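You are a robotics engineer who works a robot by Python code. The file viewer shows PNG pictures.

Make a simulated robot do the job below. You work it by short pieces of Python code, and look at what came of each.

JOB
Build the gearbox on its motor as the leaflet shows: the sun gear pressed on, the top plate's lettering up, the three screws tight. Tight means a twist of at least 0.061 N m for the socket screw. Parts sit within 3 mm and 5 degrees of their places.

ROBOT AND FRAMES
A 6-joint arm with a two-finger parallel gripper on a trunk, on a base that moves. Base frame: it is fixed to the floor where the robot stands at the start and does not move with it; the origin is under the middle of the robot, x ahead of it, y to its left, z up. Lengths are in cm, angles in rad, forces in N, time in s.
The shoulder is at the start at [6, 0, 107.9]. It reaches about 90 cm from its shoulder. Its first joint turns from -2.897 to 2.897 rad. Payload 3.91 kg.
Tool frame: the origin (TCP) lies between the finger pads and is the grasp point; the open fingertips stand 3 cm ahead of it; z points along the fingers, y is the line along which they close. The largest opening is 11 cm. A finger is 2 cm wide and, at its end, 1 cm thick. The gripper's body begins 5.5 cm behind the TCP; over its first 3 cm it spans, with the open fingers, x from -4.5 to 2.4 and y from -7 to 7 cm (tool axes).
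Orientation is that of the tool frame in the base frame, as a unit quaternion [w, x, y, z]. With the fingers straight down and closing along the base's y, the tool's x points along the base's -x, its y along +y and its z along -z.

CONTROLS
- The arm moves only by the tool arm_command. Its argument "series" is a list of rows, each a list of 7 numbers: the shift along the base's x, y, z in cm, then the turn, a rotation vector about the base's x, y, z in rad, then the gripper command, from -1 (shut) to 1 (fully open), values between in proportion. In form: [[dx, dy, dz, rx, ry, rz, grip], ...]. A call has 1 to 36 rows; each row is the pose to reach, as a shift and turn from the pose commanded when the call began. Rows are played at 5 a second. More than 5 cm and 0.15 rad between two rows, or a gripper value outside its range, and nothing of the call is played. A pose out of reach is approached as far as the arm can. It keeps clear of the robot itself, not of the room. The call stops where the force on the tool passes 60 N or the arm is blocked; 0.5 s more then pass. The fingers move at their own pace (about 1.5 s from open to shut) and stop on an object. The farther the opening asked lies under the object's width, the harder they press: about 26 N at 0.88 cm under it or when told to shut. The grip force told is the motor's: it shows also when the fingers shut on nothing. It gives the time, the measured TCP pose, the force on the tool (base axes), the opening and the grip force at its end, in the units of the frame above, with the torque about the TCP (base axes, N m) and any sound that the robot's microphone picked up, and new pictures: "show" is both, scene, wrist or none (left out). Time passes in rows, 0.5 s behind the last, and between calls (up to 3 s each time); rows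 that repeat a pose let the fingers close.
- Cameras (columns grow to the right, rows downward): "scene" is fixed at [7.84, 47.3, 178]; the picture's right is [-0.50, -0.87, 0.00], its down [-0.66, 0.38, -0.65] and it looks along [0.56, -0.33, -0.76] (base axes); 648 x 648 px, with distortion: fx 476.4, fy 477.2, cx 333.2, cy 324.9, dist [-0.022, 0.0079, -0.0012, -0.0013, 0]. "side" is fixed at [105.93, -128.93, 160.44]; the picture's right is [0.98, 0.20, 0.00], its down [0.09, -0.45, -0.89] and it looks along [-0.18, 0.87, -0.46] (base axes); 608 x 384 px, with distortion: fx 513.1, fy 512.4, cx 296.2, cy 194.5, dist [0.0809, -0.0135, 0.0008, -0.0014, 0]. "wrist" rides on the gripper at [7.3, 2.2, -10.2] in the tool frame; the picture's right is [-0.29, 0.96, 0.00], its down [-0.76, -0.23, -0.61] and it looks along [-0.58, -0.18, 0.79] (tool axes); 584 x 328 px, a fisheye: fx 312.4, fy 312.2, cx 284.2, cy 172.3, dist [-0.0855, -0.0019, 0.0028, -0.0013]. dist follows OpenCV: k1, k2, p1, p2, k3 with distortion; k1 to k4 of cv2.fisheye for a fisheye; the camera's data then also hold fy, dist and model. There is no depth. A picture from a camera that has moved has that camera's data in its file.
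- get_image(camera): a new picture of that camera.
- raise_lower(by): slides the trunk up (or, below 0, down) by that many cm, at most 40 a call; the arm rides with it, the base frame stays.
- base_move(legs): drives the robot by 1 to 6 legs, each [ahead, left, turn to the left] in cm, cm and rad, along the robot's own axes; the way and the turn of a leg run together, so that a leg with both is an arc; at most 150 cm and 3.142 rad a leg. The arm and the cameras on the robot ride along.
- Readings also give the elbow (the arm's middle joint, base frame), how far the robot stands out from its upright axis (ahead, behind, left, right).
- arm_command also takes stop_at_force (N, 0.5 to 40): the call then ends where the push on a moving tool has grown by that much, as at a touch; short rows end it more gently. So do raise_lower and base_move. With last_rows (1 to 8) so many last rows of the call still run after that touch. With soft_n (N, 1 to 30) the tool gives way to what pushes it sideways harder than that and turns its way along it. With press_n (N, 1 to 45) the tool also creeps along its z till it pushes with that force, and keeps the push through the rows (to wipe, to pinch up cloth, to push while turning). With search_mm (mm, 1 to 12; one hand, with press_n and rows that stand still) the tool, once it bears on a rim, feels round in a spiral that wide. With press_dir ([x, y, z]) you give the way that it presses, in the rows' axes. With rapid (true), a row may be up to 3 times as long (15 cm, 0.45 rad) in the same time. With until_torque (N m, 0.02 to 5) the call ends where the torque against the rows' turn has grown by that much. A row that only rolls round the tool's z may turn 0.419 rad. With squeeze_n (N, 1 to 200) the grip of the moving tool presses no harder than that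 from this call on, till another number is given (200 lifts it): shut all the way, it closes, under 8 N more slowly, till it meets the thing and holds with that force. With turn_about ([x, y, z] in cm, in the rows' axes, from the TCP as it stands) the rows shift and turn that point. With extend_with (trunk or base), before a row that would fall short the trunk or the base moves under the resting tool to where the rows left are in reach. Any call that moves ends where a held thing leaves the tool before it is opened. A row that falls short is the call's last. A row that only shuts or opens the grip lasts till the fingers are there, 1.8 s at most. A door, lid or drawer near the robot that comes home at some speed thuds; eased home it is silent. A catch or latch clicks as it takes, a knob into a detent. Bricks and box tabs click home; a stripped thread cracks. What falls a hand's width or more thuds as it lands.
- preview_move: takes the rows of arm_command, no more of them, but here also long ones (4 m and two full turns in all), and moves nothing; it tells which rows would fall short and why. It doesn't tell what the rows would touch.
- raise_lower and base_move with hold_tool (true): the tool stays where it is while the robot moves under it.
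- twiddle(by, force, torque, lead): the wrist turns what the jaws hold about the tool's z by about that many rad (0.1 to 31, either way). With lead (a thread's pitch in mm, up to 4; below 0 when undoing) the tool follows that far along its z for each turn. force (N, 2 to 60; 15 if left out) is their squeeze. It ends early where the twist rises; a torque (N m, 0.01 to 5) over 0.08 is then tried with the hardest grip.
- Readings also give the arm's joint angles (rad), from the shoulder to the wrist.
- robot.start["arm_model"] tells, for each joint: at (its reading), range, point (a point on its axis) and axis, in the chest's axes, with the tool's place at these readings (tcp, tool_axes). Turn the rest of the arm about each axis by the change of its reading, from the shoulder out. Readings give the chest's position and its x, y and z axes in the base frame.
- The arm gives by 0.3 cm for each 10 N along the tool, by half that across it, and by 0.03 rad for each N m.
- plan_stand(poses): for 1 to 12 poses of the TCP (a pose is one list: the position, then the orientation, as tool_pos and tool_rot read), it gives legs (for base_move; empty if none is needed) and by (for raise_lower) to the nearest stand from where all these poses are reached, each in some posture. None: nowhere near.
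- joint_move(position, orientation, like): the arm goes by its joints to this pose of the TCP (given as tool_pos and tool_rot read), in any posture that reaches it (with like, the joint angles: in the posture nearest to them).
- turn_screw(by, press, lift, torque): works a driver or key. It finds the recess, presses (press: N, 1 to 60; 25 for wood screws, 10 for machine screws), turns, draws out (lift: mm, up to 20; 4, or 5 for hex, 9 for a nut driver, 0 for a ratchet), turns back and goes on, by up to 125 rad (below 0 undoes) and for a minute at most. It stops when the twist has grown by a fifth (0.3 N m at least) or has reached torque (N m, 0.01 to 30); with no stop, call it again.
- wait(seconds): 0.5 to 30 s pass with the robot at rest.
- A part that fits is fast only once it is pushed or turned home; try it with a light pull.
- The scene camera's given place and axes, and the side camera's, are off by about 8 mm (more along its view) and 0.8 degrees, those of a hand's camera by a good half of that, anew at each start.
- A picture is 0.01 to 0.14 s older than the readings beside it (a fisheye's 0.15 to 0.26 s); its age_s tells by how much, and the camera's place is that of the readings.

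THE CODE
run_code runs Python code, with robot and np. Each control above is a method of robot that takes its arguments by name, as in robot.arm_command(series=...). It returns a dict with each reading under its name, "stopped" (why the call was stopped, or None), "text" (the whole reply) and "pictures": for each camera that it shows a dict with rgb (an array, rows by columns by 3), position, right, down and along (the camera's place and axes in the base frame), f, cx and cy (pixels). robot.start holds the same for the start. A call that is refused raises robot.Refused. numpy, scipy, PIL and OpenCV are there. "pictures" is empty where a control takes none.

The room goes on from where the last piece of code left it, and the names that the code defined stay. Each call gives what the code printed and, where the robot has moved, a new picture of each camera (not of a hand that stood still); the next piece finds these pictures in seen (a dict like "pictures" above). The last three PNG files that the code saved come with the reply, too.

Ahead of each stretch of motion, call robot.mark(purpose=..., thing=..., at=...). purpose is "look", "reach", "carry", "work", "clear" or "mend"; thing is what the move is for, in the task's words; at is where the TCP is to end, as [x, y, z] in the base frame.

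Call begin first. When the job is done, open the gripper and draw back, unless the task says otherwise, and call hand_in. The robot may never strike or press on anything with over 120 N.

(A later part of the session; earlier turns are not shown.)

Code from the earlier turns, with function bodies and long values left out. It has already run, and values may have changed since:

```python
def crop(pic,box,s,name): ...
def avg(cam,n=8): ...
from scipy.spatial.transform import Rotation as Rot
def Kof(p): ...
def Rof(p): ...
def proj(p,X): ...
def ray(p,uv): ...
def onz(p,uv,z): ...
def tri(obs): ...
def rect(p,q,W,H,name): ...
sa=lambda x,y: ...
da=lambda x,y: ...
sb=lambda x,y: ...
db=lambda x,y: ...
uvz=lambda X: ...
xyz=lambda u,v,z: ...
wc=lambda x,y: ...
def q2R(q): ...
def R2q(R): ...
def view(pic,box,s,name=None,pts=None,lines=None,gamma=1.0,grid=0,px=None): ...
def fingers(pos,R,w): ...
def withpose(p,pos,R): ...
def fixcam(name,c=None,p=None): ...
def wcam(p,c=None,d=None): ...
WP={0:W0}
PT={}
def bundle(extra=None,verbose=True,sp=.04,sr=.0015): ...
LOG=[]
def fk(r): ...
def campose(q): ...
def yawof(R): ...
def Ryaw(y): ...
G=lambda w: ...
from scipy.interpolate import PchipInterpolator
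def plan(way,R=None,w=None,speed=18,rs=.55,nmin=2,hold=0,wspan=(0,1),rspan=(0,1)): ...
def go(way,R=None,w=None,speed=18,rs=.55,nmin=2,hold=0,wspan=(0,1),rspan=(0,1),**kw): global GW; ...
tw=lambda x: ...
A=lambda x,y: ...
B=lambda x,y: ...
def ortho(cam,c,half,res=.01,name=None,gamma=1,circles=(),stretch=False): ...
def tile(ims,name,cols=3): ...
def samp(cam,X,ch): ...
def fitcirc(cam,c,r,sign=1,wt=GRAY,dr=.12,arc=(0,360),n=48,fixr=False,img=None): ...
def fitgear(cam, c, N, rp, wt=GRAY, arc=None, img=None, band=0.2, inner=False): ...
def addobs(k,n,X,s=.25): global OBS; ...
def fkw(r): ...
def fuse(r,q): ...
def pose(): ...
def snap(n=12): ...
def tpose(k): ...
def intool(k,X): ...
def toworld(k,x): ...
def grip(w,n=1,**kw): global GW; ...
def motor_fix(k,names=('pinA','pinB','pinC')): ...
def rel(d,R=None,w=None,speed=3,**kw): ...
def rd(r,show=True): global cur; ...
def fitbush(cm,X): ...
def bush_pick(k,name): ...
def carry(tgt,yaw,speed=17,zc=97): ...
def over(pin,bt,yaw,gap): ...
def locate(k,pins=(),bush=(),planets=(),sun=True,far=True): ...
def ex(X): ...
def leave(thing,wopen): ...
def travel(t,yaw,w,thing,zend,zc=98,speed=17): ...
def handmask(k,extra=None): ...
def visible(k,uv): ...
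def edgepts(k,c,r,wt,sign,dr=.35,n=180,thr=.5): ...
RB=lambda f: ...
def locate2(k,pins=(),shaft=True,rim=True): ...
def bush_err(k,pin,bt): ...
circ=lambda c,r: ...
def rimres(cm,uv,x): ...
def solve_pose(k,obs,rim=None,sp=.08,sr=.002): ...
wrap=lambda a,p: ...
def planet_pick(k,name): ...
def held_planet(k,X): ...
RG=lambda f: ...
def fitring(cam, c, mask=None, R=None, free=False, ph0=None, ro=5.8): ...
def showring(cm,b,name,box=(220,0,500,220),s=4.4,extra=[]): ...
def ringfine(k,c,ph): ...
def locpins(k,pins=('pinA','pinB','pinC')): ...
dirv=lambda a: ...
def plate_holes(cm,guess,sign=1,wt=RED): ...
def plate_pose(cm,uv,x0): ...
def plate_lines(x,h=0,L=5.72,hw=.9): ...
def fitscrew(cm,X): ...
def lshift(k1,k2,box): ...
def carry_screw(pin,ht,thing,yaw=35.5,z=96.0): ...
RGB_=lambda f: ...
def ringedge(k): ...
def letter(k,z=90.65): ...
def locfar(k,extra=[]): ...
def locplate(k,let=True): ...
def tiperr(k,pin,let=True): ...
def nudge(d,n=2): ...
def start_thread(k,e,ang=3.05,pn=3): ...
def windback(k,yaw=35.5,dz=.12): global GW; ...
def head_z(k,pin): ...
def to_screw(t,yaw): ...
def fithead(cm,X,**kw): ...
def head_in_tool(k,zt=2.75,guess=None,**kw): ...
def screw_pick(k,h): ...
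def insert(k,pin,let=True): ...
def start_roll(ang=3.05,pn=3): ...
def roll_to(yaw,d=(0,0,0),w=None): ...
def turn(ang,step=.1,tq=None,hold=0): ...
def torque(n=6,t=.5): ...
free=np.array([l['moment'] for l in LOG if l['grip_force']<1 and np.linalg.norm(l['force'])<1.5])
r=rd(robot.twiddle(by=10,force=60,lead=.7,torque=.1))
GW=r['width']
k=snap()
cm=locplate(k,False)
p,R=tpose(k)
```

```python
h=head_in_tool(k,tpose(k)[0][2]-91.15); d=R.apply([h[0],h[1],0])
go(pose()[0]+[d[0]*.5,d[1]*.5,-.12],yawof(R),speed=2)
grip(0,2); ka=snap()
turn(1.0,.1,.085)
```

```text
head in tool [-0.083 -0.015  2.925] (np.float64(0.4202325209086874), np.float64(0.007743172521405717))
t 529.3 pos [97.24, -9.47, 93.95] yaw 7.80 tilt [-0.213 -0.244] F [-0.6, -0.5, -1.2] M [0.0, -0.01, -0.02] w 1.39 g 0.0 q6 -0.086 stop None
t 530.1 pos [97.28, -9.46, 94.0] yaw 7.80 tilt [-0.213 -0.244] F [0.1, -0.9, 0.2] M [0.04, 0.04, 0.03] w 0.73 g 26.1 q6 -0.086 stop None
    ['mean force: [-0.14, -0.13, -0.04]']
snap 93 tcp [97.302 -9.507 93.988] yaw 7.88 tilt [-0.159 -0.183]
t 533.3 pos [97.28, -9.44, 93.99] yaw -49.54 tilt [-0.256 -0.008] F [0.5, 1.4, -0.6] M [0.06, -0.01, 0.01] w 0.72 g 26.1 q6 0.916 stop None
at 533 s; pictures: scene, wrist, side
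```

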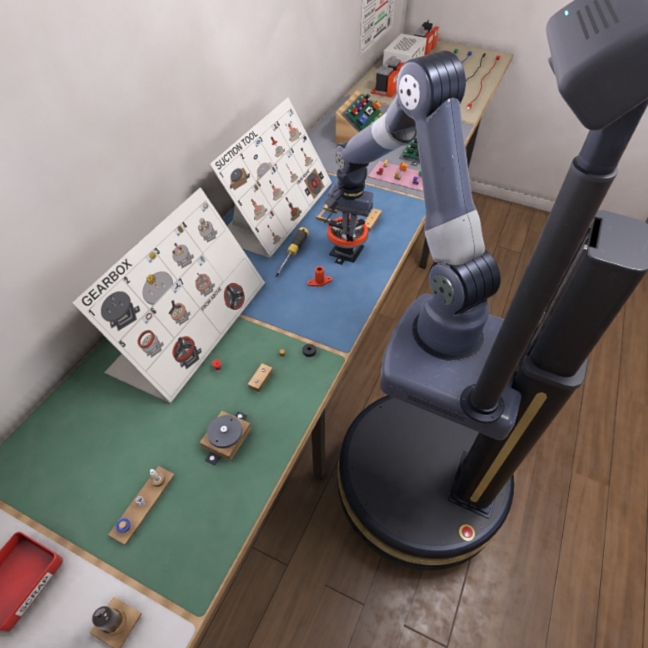

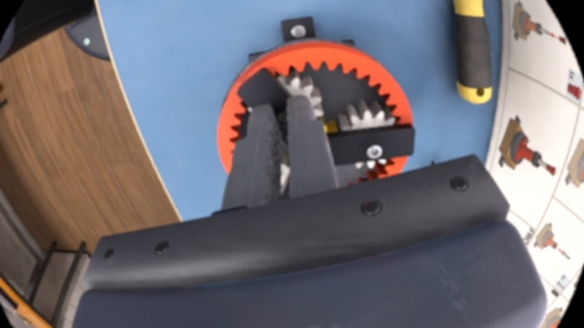

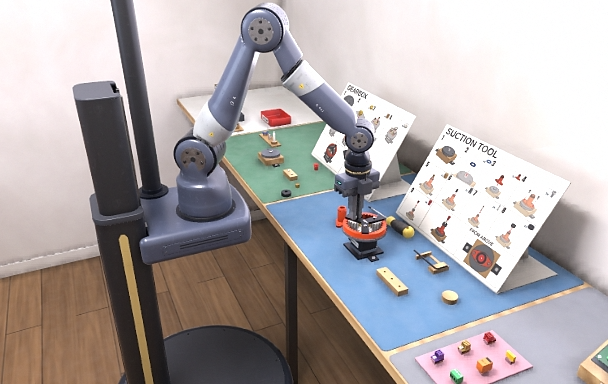

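```python
for tq in (.065,.045,.03):
    r=turn(.6,.1,tq)
    if r['stopped']: print('stopped at limit',tq); break
k=snap()
```

```text
t 534.9 pos [97.28, -9.46, 93.99] yaw -75.37 tilt [0.231 0.111] F [1.4, 1.7, 1.1] M [0.03, -0.04, -0.04] w 0.7 g 25.9 q6 1.365 stop stopped in row 6: the torque grew by the amount asked; the commanded pose is now the measured one
stopped at limit 0.065
snap 94 tcp [97.296 -9.533 94.003] yaw -75.37 tilt [0.258 0.011]
at 535 s; pictures: scene, wrist, side
```

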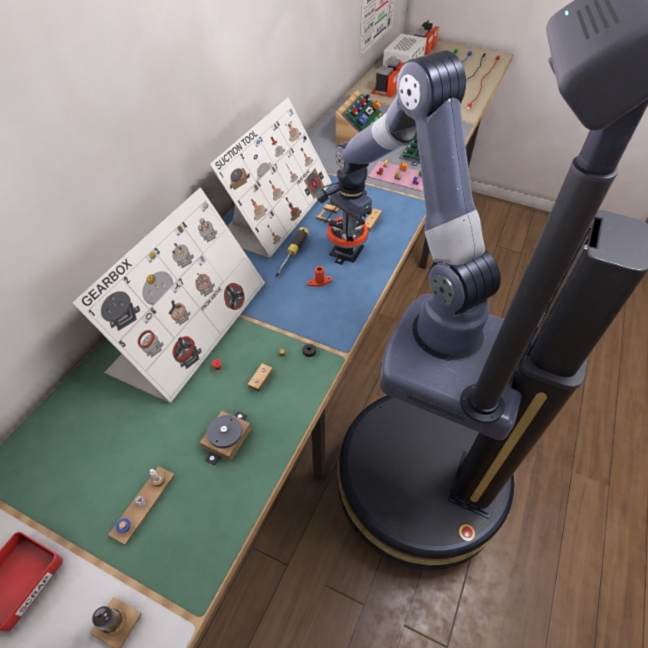

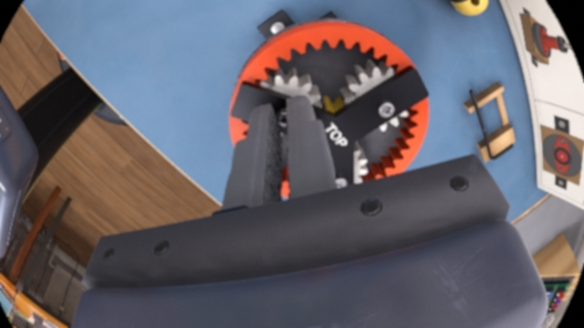

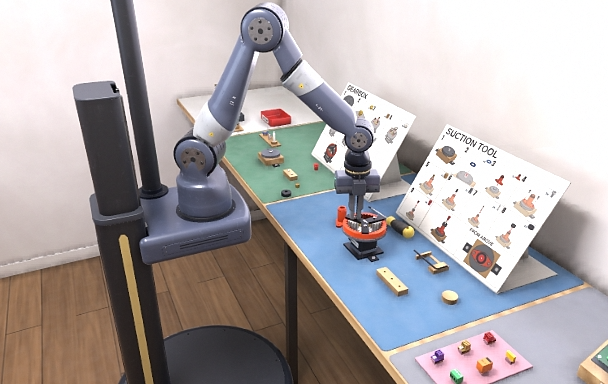

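```python
r=turn(1.45,.37,.085)
k=snap()
tile([ortho(wcam(WP[kk]),fitcirc(wcam(WP[kk]),np.r_[PT['pinC'][:2],91.15],.41,-1,[0,0,1],dr=.2)[0],.55,.0035,stretch=True) for kk in(87,88,91,92)],'a.png',4)
```

```text
t 535.7 pos [97.28, -9.49, 93.97] yaw -89.84 tilt [ 0.081 -0.081] F [-0.9, -0.3, 0.5] M [0.05, 0.01, 0.02] w 0.75 g 26.1 q6 1.62 stop stopped in row 3: the torque grew by the amount asked; the commanded pose is now the measured one
snap 95 tcp [97.298 -9.567 93.943] yaw -89.92 tilt [ 0.104 -0.113]
at 536 s; pictures: scene, wrist, side, a.png
```

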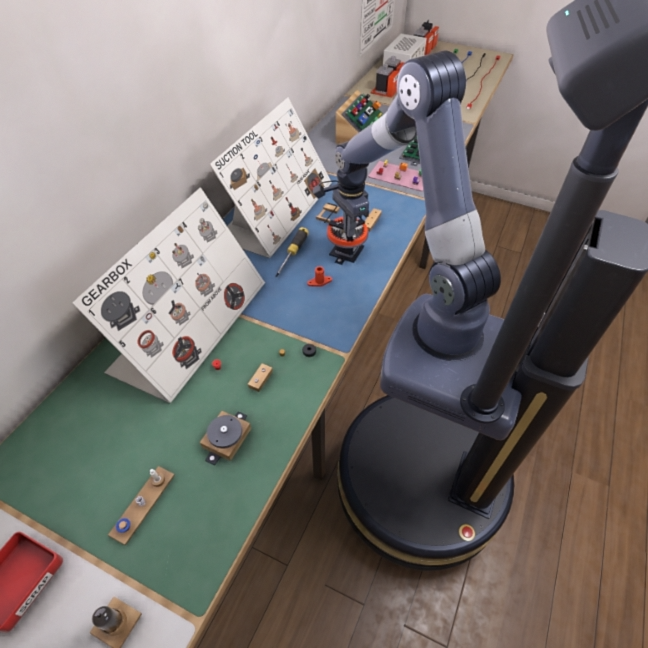

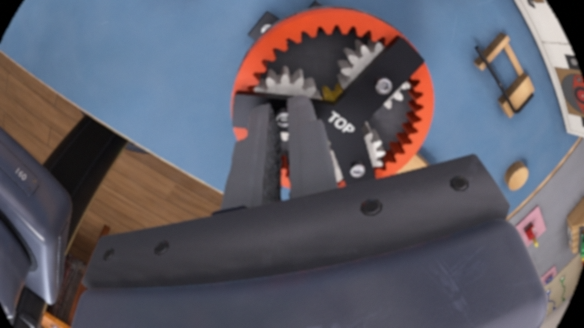

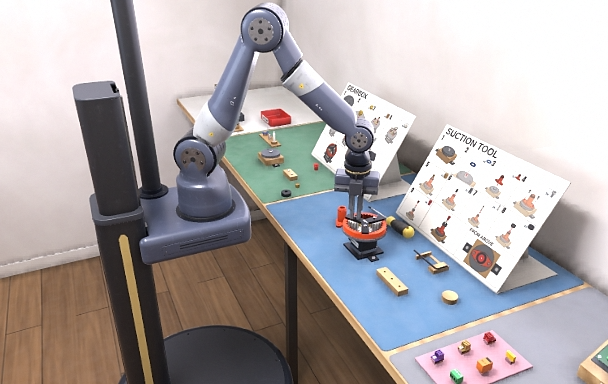

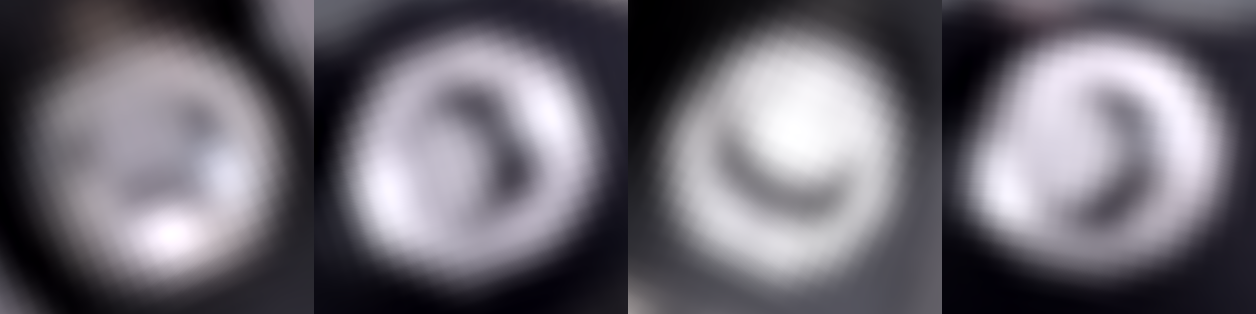

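```python
r=turn(1.25,.4,.12)
k=snap()
```

```text
t 536.9 pos [97.25, -9.46, 93.95] yaw -161.70 tilt [ 0.055 -0.339] F [-1.4, -0.4, 0.9] M [0.03, 0.02, 0.07] w 0.75 g 25.9 q6 2.878 stop None
snap 96 tcp [97.245 -9.521 93.93 ] yaw -161.77 tilt [ 0.008 -0.271]
at 537 s; pictures: scene, wrist, side
```

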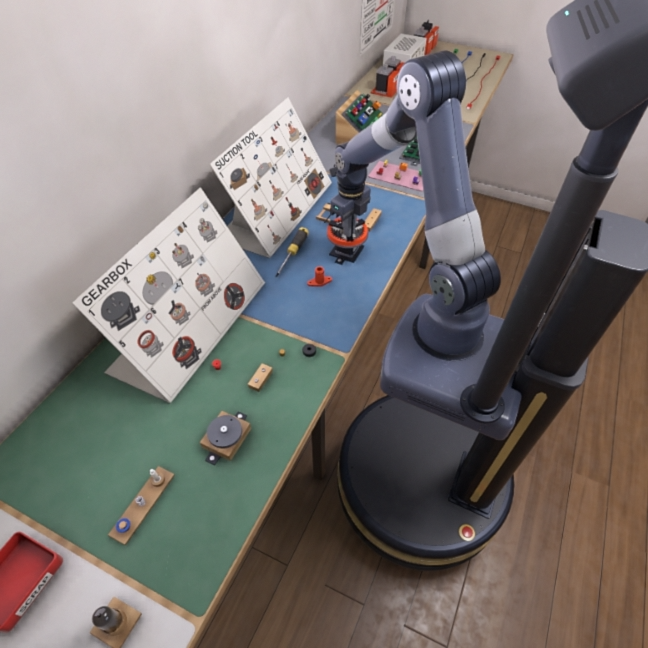

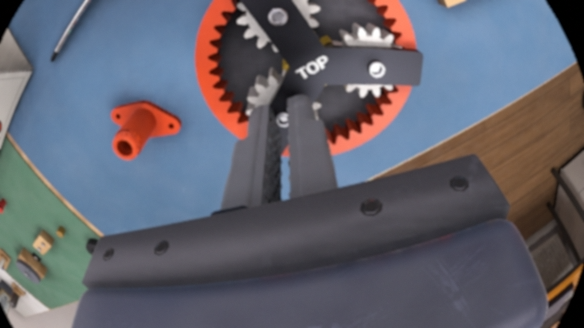

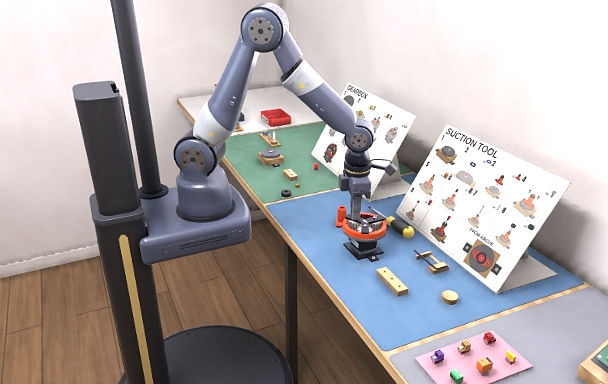

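```python
import inspect
print(pose()[0], yawof(pose()[1]), GW)
print(cur['text'])
```

```text
[97.245 -9.521 93.93 ] -161.77258024587883 0
clock: 536.9
tool_pos: [97.25, -9.46, 93.95]
tool_rot: [0.003, 0.987, 0.159, 0.0]
force: [-1.4, -0.4, 0.9]
moment: [0.03, 0.02, 0.07]
width: 0.75
grip_force: 25.9
joint angles: [0.552, 0.613, 0.0, 1.7, -0.005, 0.829, 2.878]
elbow: [74.47, -10.56, 139.26]
joints allow a turn about the tool's z of: [0.0, -5.76]
trunk travel left (down, up): [-51.9, 7.1]
robot x, y, heading: [51.07, -15.01, 0.605]
stands out: [50.1, 29.6, 29.6, 29.6]
chest position: [51.12, -15.03, 107.93]
chest axes: [[0.8237, 0.567, -0.0006], [-0.567, 0.8237, 0.0001], [0.0005, 0.0003, 1.0]]
at 537 s; pictures: none, as the robot has not moved
```

```python
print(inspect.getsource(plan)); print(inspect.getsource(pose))
for i,l in list(enumerate(LOG))[-75:]:
    print(i,l['clock'],l['tool_pos'],'%.0f'%yawof(q2R(l['tool_rot'])),l['force'],l['moment'],l['width'],l['grip_force'],l['joint angles'][-1],(l['stopped'] or '')[:50])
for kk in sorted(WP)[-22:]:
    print(kk,WP[kk]['r']['clock'],tpose(kk)[0],yawof(tpose(kk)[1]))
```

```text
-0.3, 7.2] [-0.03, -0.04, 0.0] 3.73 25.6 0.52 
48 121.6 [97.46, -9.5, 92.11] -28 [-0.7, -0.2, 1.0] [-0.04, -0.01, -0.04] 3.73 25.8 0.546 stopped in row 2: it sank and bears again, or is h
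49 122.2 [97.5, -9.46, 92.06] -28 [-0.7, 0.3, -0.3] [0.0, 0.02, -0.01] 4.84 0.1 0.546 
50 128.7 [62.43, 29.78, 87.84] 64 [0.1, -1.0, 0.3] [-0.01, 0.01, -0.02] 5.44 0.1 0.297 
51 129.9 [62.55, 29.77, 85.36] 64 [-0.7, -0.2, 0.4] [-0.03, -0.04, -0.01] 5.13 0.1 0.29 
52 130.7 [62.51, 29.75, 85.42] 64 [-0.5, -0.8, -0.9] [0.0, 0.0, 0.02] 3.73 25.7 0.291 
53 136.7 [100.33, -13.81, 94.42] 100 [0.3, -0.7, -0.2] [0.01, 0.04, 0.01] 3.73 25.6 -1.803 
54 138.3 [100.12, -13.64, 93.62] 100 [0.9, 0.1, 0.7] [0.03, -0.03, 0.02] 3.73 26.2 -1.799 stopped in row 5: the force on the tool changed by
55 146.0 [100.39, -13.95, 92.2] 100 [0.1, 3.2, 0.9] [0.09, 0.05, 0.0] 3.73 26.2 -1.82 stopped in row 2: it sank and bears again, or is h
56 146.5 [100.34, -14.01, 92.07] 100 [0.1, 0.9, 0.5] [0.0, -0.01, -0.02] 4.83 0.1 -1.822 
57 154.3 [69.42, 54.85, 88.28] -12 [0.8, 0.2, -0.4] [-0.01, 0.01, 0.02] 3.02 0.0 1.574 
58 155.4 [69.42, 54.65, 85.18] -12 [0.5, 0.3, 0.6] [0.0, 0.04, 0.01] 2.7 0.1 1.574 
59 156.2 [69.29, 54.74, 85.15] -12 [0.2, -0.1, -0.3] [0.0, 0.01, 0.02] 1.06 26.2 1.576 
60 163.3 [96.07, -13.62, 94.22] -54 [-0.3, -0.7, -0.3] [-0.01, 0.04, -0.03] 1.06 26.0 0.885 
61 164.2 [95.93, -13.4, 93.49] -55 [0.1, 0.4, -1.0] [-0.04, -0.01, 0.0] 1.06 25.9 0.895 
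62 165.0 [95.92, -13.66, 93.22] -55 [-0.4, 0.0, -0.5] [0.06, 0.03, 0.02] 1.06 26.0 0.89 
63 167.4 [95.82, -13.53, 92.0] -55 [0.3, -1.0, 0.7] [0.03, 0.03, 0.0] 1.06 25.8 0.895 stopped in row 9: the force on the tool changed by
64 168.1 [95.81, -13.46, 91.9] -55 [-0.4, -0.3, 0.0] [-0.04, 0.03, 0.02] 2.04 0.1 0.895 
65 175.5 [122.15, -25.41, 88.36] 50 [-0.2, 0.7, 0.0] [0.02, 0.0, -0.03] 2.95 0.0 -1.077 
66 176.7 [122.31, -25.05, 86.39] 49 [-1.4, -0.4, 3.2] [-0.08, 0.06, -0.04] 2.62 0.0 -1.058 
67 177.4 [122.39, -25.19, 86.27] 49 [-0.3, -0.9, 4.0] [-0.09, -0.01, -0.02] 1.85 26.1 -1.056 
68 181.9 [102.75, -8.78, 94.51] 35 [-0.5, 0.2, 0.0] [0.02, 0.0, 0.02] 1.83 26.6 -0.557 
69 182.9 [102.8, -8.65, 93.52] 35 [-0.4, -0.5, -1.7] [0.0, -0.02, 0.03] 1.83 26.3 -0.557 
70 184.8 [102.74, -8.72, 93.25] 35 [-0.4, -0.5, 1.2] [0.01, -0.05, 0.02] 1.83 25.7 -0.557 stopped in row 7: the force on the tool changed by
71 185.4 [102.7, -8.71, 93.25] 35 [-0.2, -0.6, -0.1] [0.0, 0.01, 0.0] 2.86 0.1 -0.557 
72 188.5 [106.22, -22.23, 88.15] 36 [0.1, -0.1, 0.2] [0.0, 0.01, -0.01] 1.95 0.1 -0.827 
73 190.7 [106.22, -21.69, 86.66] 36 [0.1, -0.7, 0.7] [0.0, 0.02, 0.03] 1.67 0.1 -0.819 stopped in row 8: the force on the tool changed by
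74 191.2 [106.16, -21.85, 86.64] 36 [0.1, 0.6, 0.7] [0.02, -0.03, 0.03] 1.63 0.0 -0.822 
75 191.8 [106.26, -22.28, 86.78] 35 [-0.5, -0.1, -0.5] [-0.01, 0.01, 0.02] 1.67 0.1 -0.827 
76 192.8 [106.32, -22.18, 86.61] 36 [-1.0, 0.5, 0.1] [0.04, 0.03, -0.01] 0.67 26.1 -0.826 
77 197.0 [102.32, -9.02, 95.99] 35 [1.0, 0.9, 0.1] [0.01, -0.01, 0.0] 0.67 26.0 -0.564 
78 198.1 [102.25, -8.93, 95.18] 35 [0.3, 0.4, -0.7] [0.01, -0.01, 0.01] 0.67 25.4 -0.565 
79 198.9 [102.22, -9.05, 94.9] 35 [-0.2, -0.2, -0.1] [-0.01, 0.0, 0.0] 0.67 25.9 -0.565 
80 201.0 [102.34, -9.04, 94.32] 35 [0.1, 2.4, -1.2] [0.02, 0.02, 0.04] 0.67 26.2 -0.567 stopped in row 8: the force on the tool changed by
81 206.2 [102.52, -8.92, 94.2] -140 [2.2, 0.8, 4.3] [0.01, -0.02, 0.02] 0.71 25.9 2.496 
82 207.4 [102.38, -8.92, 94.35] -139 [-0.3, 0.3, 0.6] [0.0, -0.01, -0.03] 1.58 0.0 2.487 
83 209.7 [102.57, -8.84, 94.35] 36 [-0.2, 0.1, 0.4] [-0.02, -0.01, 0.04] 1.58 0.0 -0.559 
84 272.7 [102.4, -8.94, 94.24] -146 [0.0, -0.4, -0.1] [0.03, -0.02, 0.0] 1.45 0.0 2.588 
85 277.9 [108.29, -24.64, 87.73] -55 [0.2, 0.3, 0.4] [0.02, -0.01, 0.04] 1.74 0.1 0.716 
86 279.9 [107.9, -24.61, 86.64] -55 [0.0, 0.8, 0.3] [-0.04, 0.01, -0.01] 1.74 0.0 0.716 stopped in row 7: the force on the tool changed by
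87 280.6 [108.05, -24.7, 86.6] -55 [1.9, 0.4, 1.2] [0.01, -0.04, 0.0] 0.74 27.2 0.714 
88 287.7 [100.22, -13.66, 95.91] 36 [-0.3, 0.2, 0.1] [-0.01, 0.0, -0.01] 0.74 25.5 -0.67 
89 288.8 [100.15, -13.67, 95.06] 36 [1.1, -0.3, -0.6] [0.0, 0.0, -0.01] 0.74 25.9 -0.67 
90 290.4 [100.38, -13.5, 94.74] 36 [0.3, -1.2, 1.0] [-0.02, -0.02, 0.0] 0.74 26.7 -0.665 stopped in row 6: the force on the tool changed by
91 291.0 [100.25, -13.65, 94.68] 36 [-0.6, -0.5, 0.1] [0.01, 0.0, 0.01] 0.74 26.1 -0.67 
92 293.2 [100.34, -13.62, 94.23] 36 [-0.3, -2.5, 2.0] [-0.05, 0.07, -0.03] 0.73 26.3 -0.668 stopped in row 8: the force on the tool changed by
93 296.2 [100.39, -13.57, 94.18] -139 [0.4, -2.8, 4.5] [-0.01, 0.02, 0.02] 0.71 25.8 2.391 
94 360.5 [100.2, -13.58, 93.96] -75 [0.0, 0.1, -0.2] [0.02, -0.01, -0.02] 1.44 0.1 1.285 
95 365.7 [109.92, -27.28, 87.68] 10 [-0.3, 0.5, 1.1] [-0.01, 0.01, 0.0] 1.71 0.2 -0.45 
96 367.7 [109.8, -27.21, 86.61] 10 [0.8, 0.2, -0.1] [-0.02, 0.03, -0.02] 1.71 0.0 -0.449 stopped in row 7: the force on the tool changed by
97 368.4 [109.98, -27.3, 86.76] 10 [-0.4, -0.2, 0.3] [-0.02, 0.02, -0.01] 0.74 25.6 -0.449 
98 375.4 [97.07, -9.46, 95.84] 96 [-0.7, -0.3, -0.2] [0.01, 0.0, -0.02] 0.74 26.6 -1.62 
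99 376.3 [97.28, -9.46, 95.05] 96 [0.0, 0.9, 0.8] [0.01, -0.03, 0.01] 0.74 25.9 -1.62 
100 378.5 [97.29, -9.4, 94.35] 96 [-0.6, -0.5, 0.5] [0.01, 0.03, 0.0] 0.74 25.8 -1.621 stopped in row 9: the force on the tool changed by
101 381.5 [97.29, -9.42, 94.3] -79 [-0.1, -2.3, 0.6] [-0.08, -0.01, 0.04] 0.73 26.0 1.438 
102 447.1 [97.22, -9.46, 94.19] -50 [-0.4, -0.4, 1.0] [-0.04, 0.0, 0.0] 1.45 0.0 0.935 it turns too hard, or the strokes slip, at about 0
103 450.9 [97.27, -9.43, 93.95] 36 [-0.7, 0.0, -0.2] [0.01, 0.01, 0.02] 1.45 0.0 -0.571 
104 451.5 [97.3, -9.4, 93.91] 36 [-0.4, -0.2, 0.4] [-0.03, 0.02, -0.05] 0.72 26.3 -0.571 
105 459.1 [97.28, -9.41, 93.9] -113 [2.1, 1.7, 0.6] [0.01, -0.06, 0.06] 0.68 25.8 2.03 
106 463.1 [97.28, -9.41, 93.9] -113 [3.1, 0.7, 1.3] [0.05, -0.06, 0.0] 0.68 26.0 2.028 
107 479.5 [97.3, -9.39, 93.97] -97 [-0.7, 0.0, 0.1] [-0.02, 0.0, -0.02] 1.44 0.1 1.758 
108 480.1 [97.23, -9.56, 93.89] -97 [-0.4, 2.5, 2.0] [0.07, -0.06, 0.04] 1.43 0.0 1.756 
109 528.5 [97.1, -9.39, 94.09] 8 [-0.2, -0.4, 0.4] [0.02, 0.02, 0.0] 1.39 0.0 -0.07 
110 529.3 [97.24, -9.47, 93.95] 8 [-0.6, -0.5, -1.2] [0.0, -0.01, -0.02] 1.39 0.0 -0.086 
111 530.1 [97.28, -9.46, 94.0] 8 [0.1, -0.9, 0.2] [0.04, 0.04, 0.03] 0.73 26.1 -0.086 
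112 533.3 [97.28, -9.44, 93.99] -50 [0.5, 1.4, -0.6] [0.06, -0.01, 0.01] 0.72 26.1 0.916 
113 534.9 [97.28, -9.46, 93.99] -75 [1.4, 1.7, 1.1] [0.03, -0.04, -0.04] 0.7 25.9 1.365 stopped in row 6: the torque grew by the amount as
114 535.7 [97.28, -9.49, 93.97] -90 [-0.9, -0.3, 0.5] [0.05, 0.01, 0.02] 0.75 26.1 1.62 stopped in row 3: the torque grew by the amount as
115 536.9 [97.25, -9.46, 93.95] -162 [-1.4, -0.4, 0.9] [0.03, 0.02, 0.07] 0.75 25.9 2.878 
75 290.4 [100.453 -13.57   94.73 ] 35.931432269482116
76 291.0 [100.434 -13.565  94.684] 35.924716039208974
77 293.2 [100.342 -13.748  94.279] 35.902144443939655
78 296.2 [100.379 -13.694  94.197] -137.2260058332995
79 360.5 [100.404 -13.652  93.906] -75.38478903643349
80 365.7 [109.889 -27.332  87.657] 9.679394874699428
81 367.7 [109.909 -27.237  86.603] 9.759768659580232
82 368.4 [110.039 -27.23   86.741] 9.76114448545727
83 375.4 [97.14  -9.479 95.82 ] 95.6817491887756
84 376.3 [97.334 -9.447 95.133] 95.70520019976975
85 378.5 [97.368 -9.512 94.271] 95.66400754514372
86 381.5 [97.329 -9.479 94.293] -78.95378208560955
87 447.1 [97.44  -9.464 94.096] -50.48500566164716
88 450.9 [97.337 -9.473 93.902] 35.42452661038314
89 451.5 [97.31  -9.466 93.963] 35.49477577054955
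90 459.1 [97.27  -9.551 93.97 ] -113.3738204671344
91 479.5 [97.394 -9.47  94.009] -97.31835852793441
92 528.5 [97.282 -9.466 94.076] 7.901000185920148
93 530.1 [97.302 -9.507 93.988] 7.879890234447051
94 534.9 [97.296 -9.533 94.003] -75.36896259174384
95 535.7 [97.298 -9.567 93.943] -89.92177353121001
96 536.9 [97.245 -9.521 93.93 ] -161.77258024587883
at 537 s; pictures: none, as the robot has not moved
```

```python
view(wcam(WP[96]),(150,40,430,260),4,'a.png')
```

```text
at 537 s; pictures: a.png
```

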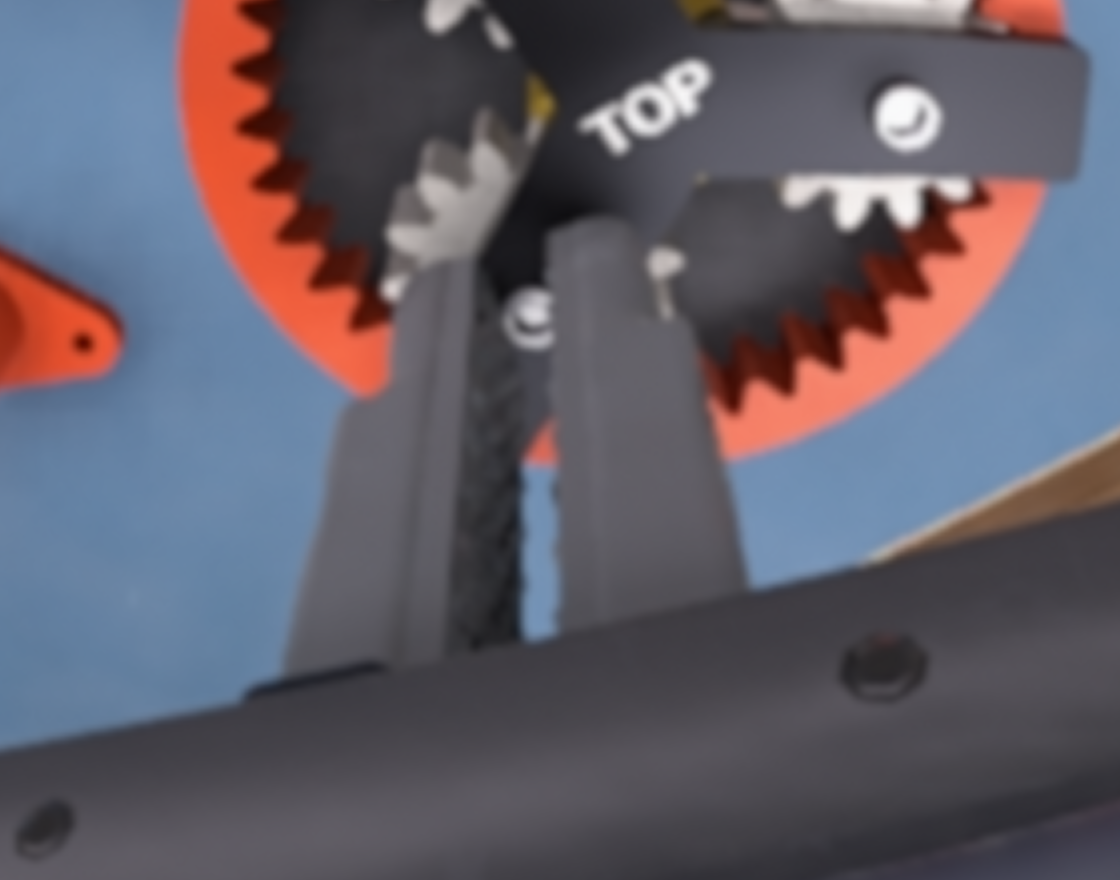

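```python
def avg(cam,n=12):
    ps=[robot.get_image(camera=cam)['pictures'][cam] for i in range(n)]
    q=dict(ps[-1]); q['f32']=np.mean([p['rgb'].astype(np.float32) for p in ps],0); return q
SC=avg('scene'); SD=avg('side')
view(SC,(0,0,648,648),2,'a.png'); view(SD,(0,0,608,384),2.5,'b.png')
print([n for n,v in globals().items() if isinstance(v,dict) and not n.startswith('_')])
```

```text
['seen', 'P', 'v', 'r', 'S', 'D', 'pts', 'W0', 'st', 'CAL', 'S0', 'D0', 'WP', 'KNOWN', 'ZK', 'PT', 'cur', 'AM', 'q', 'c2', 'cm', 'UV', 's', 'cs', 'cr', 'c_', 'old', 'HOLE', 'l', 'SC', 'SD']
at 537 s; pictures: a.png, b.png
```

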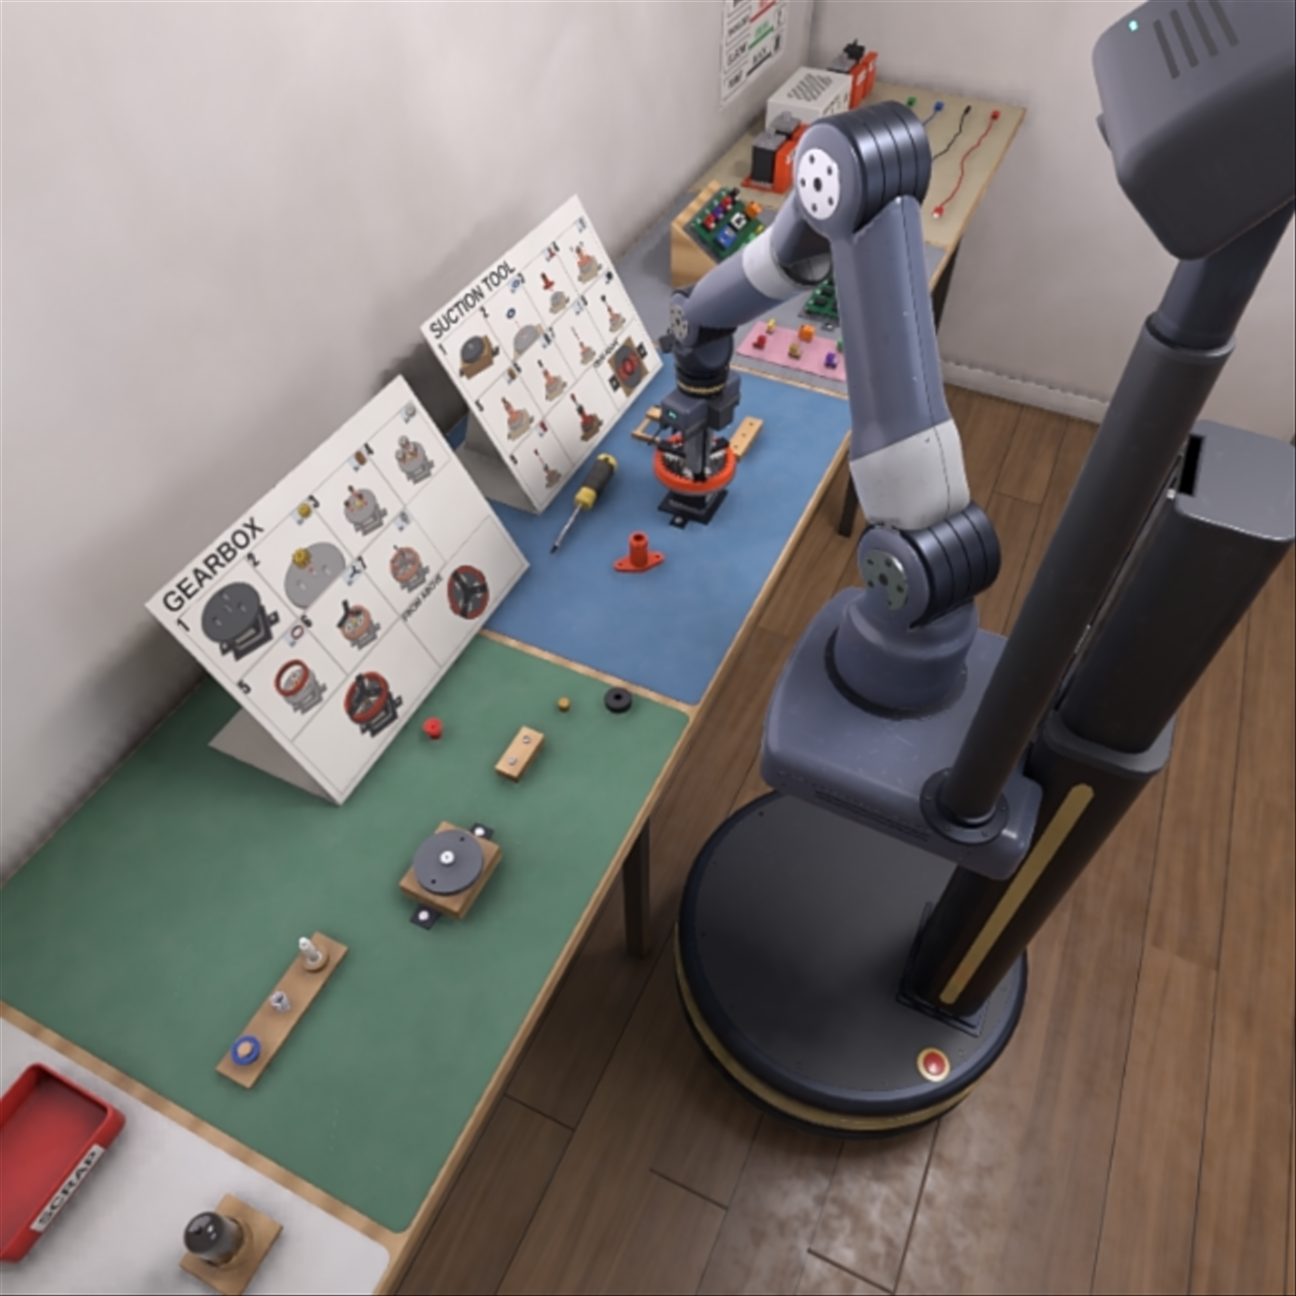

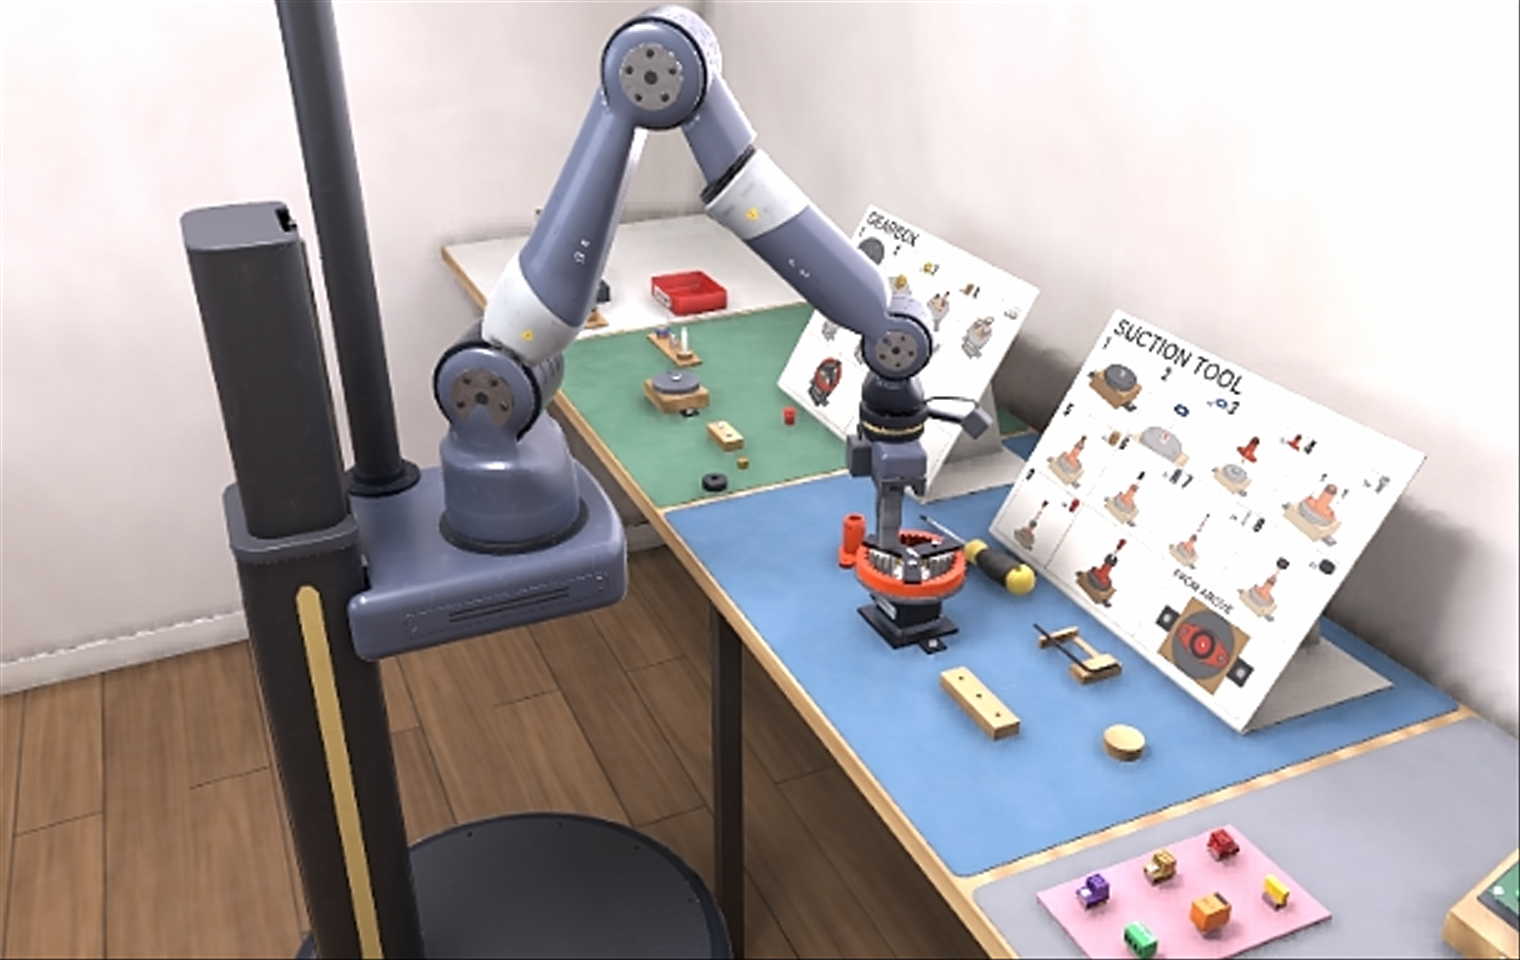

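```python
def hop(target,ang,w=None,up=1.6):
    global GW
    p0,R0=pose(); t=np.array(target,float)
    Pp=np.array([p0,p0+[0,0,up*.8],(p0+t)/2+[0,0,up*1.15],[t[0],t[1],p0[2]+up*.8],t])
    s=np.r_[0,np.cumsum(np.linalg.norm(np.diff(Pp,axis=0),axis=1)*np.array([1.3,1,1,1.8]))]; f=PchipInterpolator(s,Pp)
    Rt=Ryaw(yawof(R0)+np.degrees(ang)); fix=(Rot.from_rotvec([0,0,-ang])*Rt*R0.inv()).as_rotvec()
    def prof(t,a):
        t=np.clip(t,0,1); vm=1/(1-a)
        return float(np.where(t<a,vm*t*t/2/a,np.where(t>1-a,1-vm*(1-t)**2/2/a,vm*(t-a/2))))
    n=int(np.ceil(abs(ang)/.145/.88)); assert n<=36; w=GW if w is None else w; rows=[]
    for i in range(1,n+1):
        a=prof(i/n,.12); Ri=Rot.from_rotvec([0,0,ang*a])*Rot.from_rotvec(fix*a); rv=Ri.as_rotvec()
        if abs(ang*a)>np.pi and rv[2]*ang<0: th=np.linalg.norm(rv); rv=rv/th*(th-2*np.pi)
        rows.append([float(x) for x in (*(f(prof(i/n,.2)*s[-1])-p0),*rv,G(w))])
    return rows
tgt=[PT['pinA'][0],PT['pinA'][1],94.03]
rows=hop(tgt,4.4,1.6); print(len(rows)); print(robot.preview_move(series=rows)['text'][:400])
leave('third screw',1.6)
robot.mark(purpose='reach',thing='first screw',at=[float(x) for x in tgt])
r=rd(robot.arm_command(series=hop(tgt,4.4,1.6)))
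k=snap(); locplate(k); print(tpose(k)[0],PT['pinA']); head_z(k,'pinA'); head_in_tool(k,tpose(k)[0][2]-91.22)
view(wcam(WP[k]),(150,40,430,260),4,'a.png')
```

```text
35
every row is in reach
t 537.4 pos [97.27, -9.43, 94.1] yaw -161.70 tilt [-0.058 -0.358] F [-0.9, 0.4, -0.9] M [0.0, -0.01, -0.01] w 1.65 g 0.1 q6 2.878 stop None
    ['mean force: [-0.36, -0.1, -0.88]']
t 544.9 pos [102.48, -9.0, 93.79] yaw 90.57 tilt [ 0.001 -0.162] F [-0.2, 0.2, -0.6] M [-0.01, 0.01, 0.01] w 1.65 g 0.1 q6 -1.524 stop None
snap 97 tcp [102.438  -9.061  93.884] yaw 90.52 tilt [-0.005 -0.148]
locplate [ 0.037 -0.059  0.001] [-1.9 -0.5] 59 0.007834433217438708
[102.475  -9.12   93.885] [102.487  -8.999  90.298]
pinA head top z [91.148] side res px [ 1.024 -0.011] r 0.40898619361472405
head in tool [-0.073 -0.053  2.665] (np.float64(0.4107167993280497), np.float64(0.004838742665026042))
at 545 s; pictures: scene, wrist, side, a.png
```

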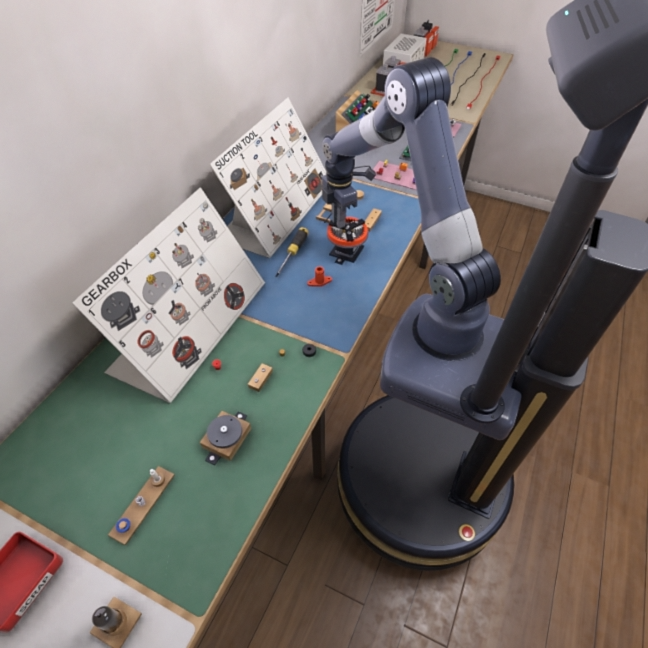

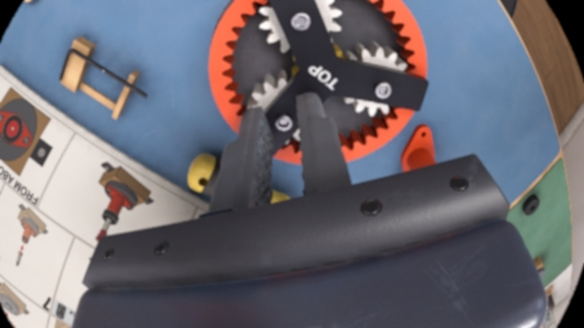

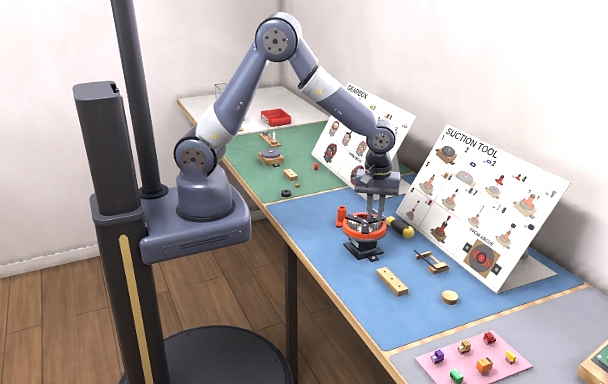

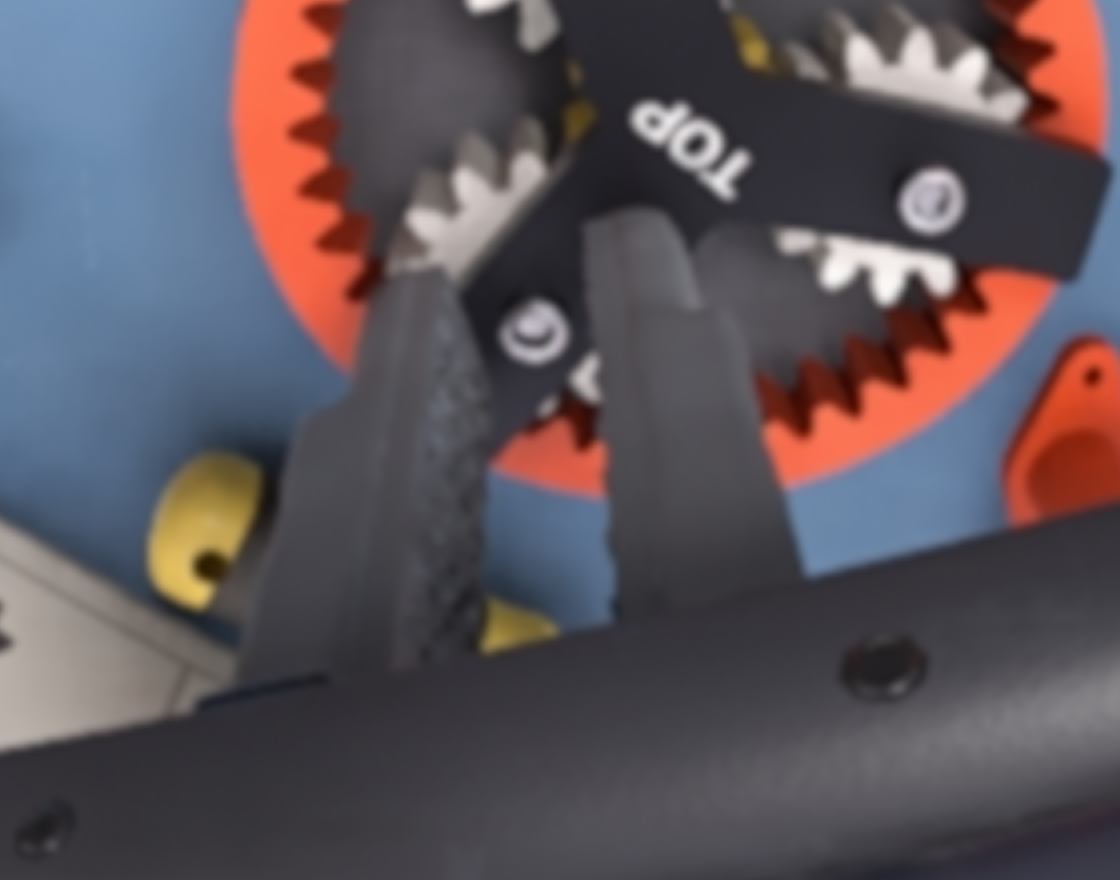

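```python
robot.mark(purpose='work',thing='first screw',at=[float(PT['pinA'][0]),float(PT['pinA'][1]),93.95])
r=rd(robot.arm_command(series=[[0,0.03,0.05,0,0,0,G(1.6)],[0,0.03,0.05,0,0,0,-1]])); GW=0
k=snap()
a=view(wcam(WP[k]),(240,80,330,160),8)
if 0.6<r['width']<0.85 and abs(r['force'][2])<4:
    r=turn(4.4,.37,tq=.085)
k=snap(); b=view(wcam(WP[k]),(240,80,330,160),8); tile([a,b],'a.png')
```

```text
t 545.6 pos [102.41, -8.93, 94.08] yaw 90.57 tilt [ 0.001 -0.162] F [-0.3, 2.3, 0.4] M [0.07, 0.01, 0.04] w 0.71 g 25.5 q6 -1.522 stop None
snap 98 tcp [102.527  -8.987  94.015] yaw 90.53 tilt [-0.1   -0.136]
t 549.6 pos [102.3, -9.11, 94.08] yaw -161.58 tilt [-0.358  0.058] F [0.0, 1.5, 1.0] M [0.04, 0.03, 0.12] w 0.61 g 26.1 q6 2.869 stop None
snap 99 tcp [102.347  -9.081  94.052] yaw -161.56 tilt [-0.271  0.125]
at 550 s; pictures: scene, wrist, side, a.png
```

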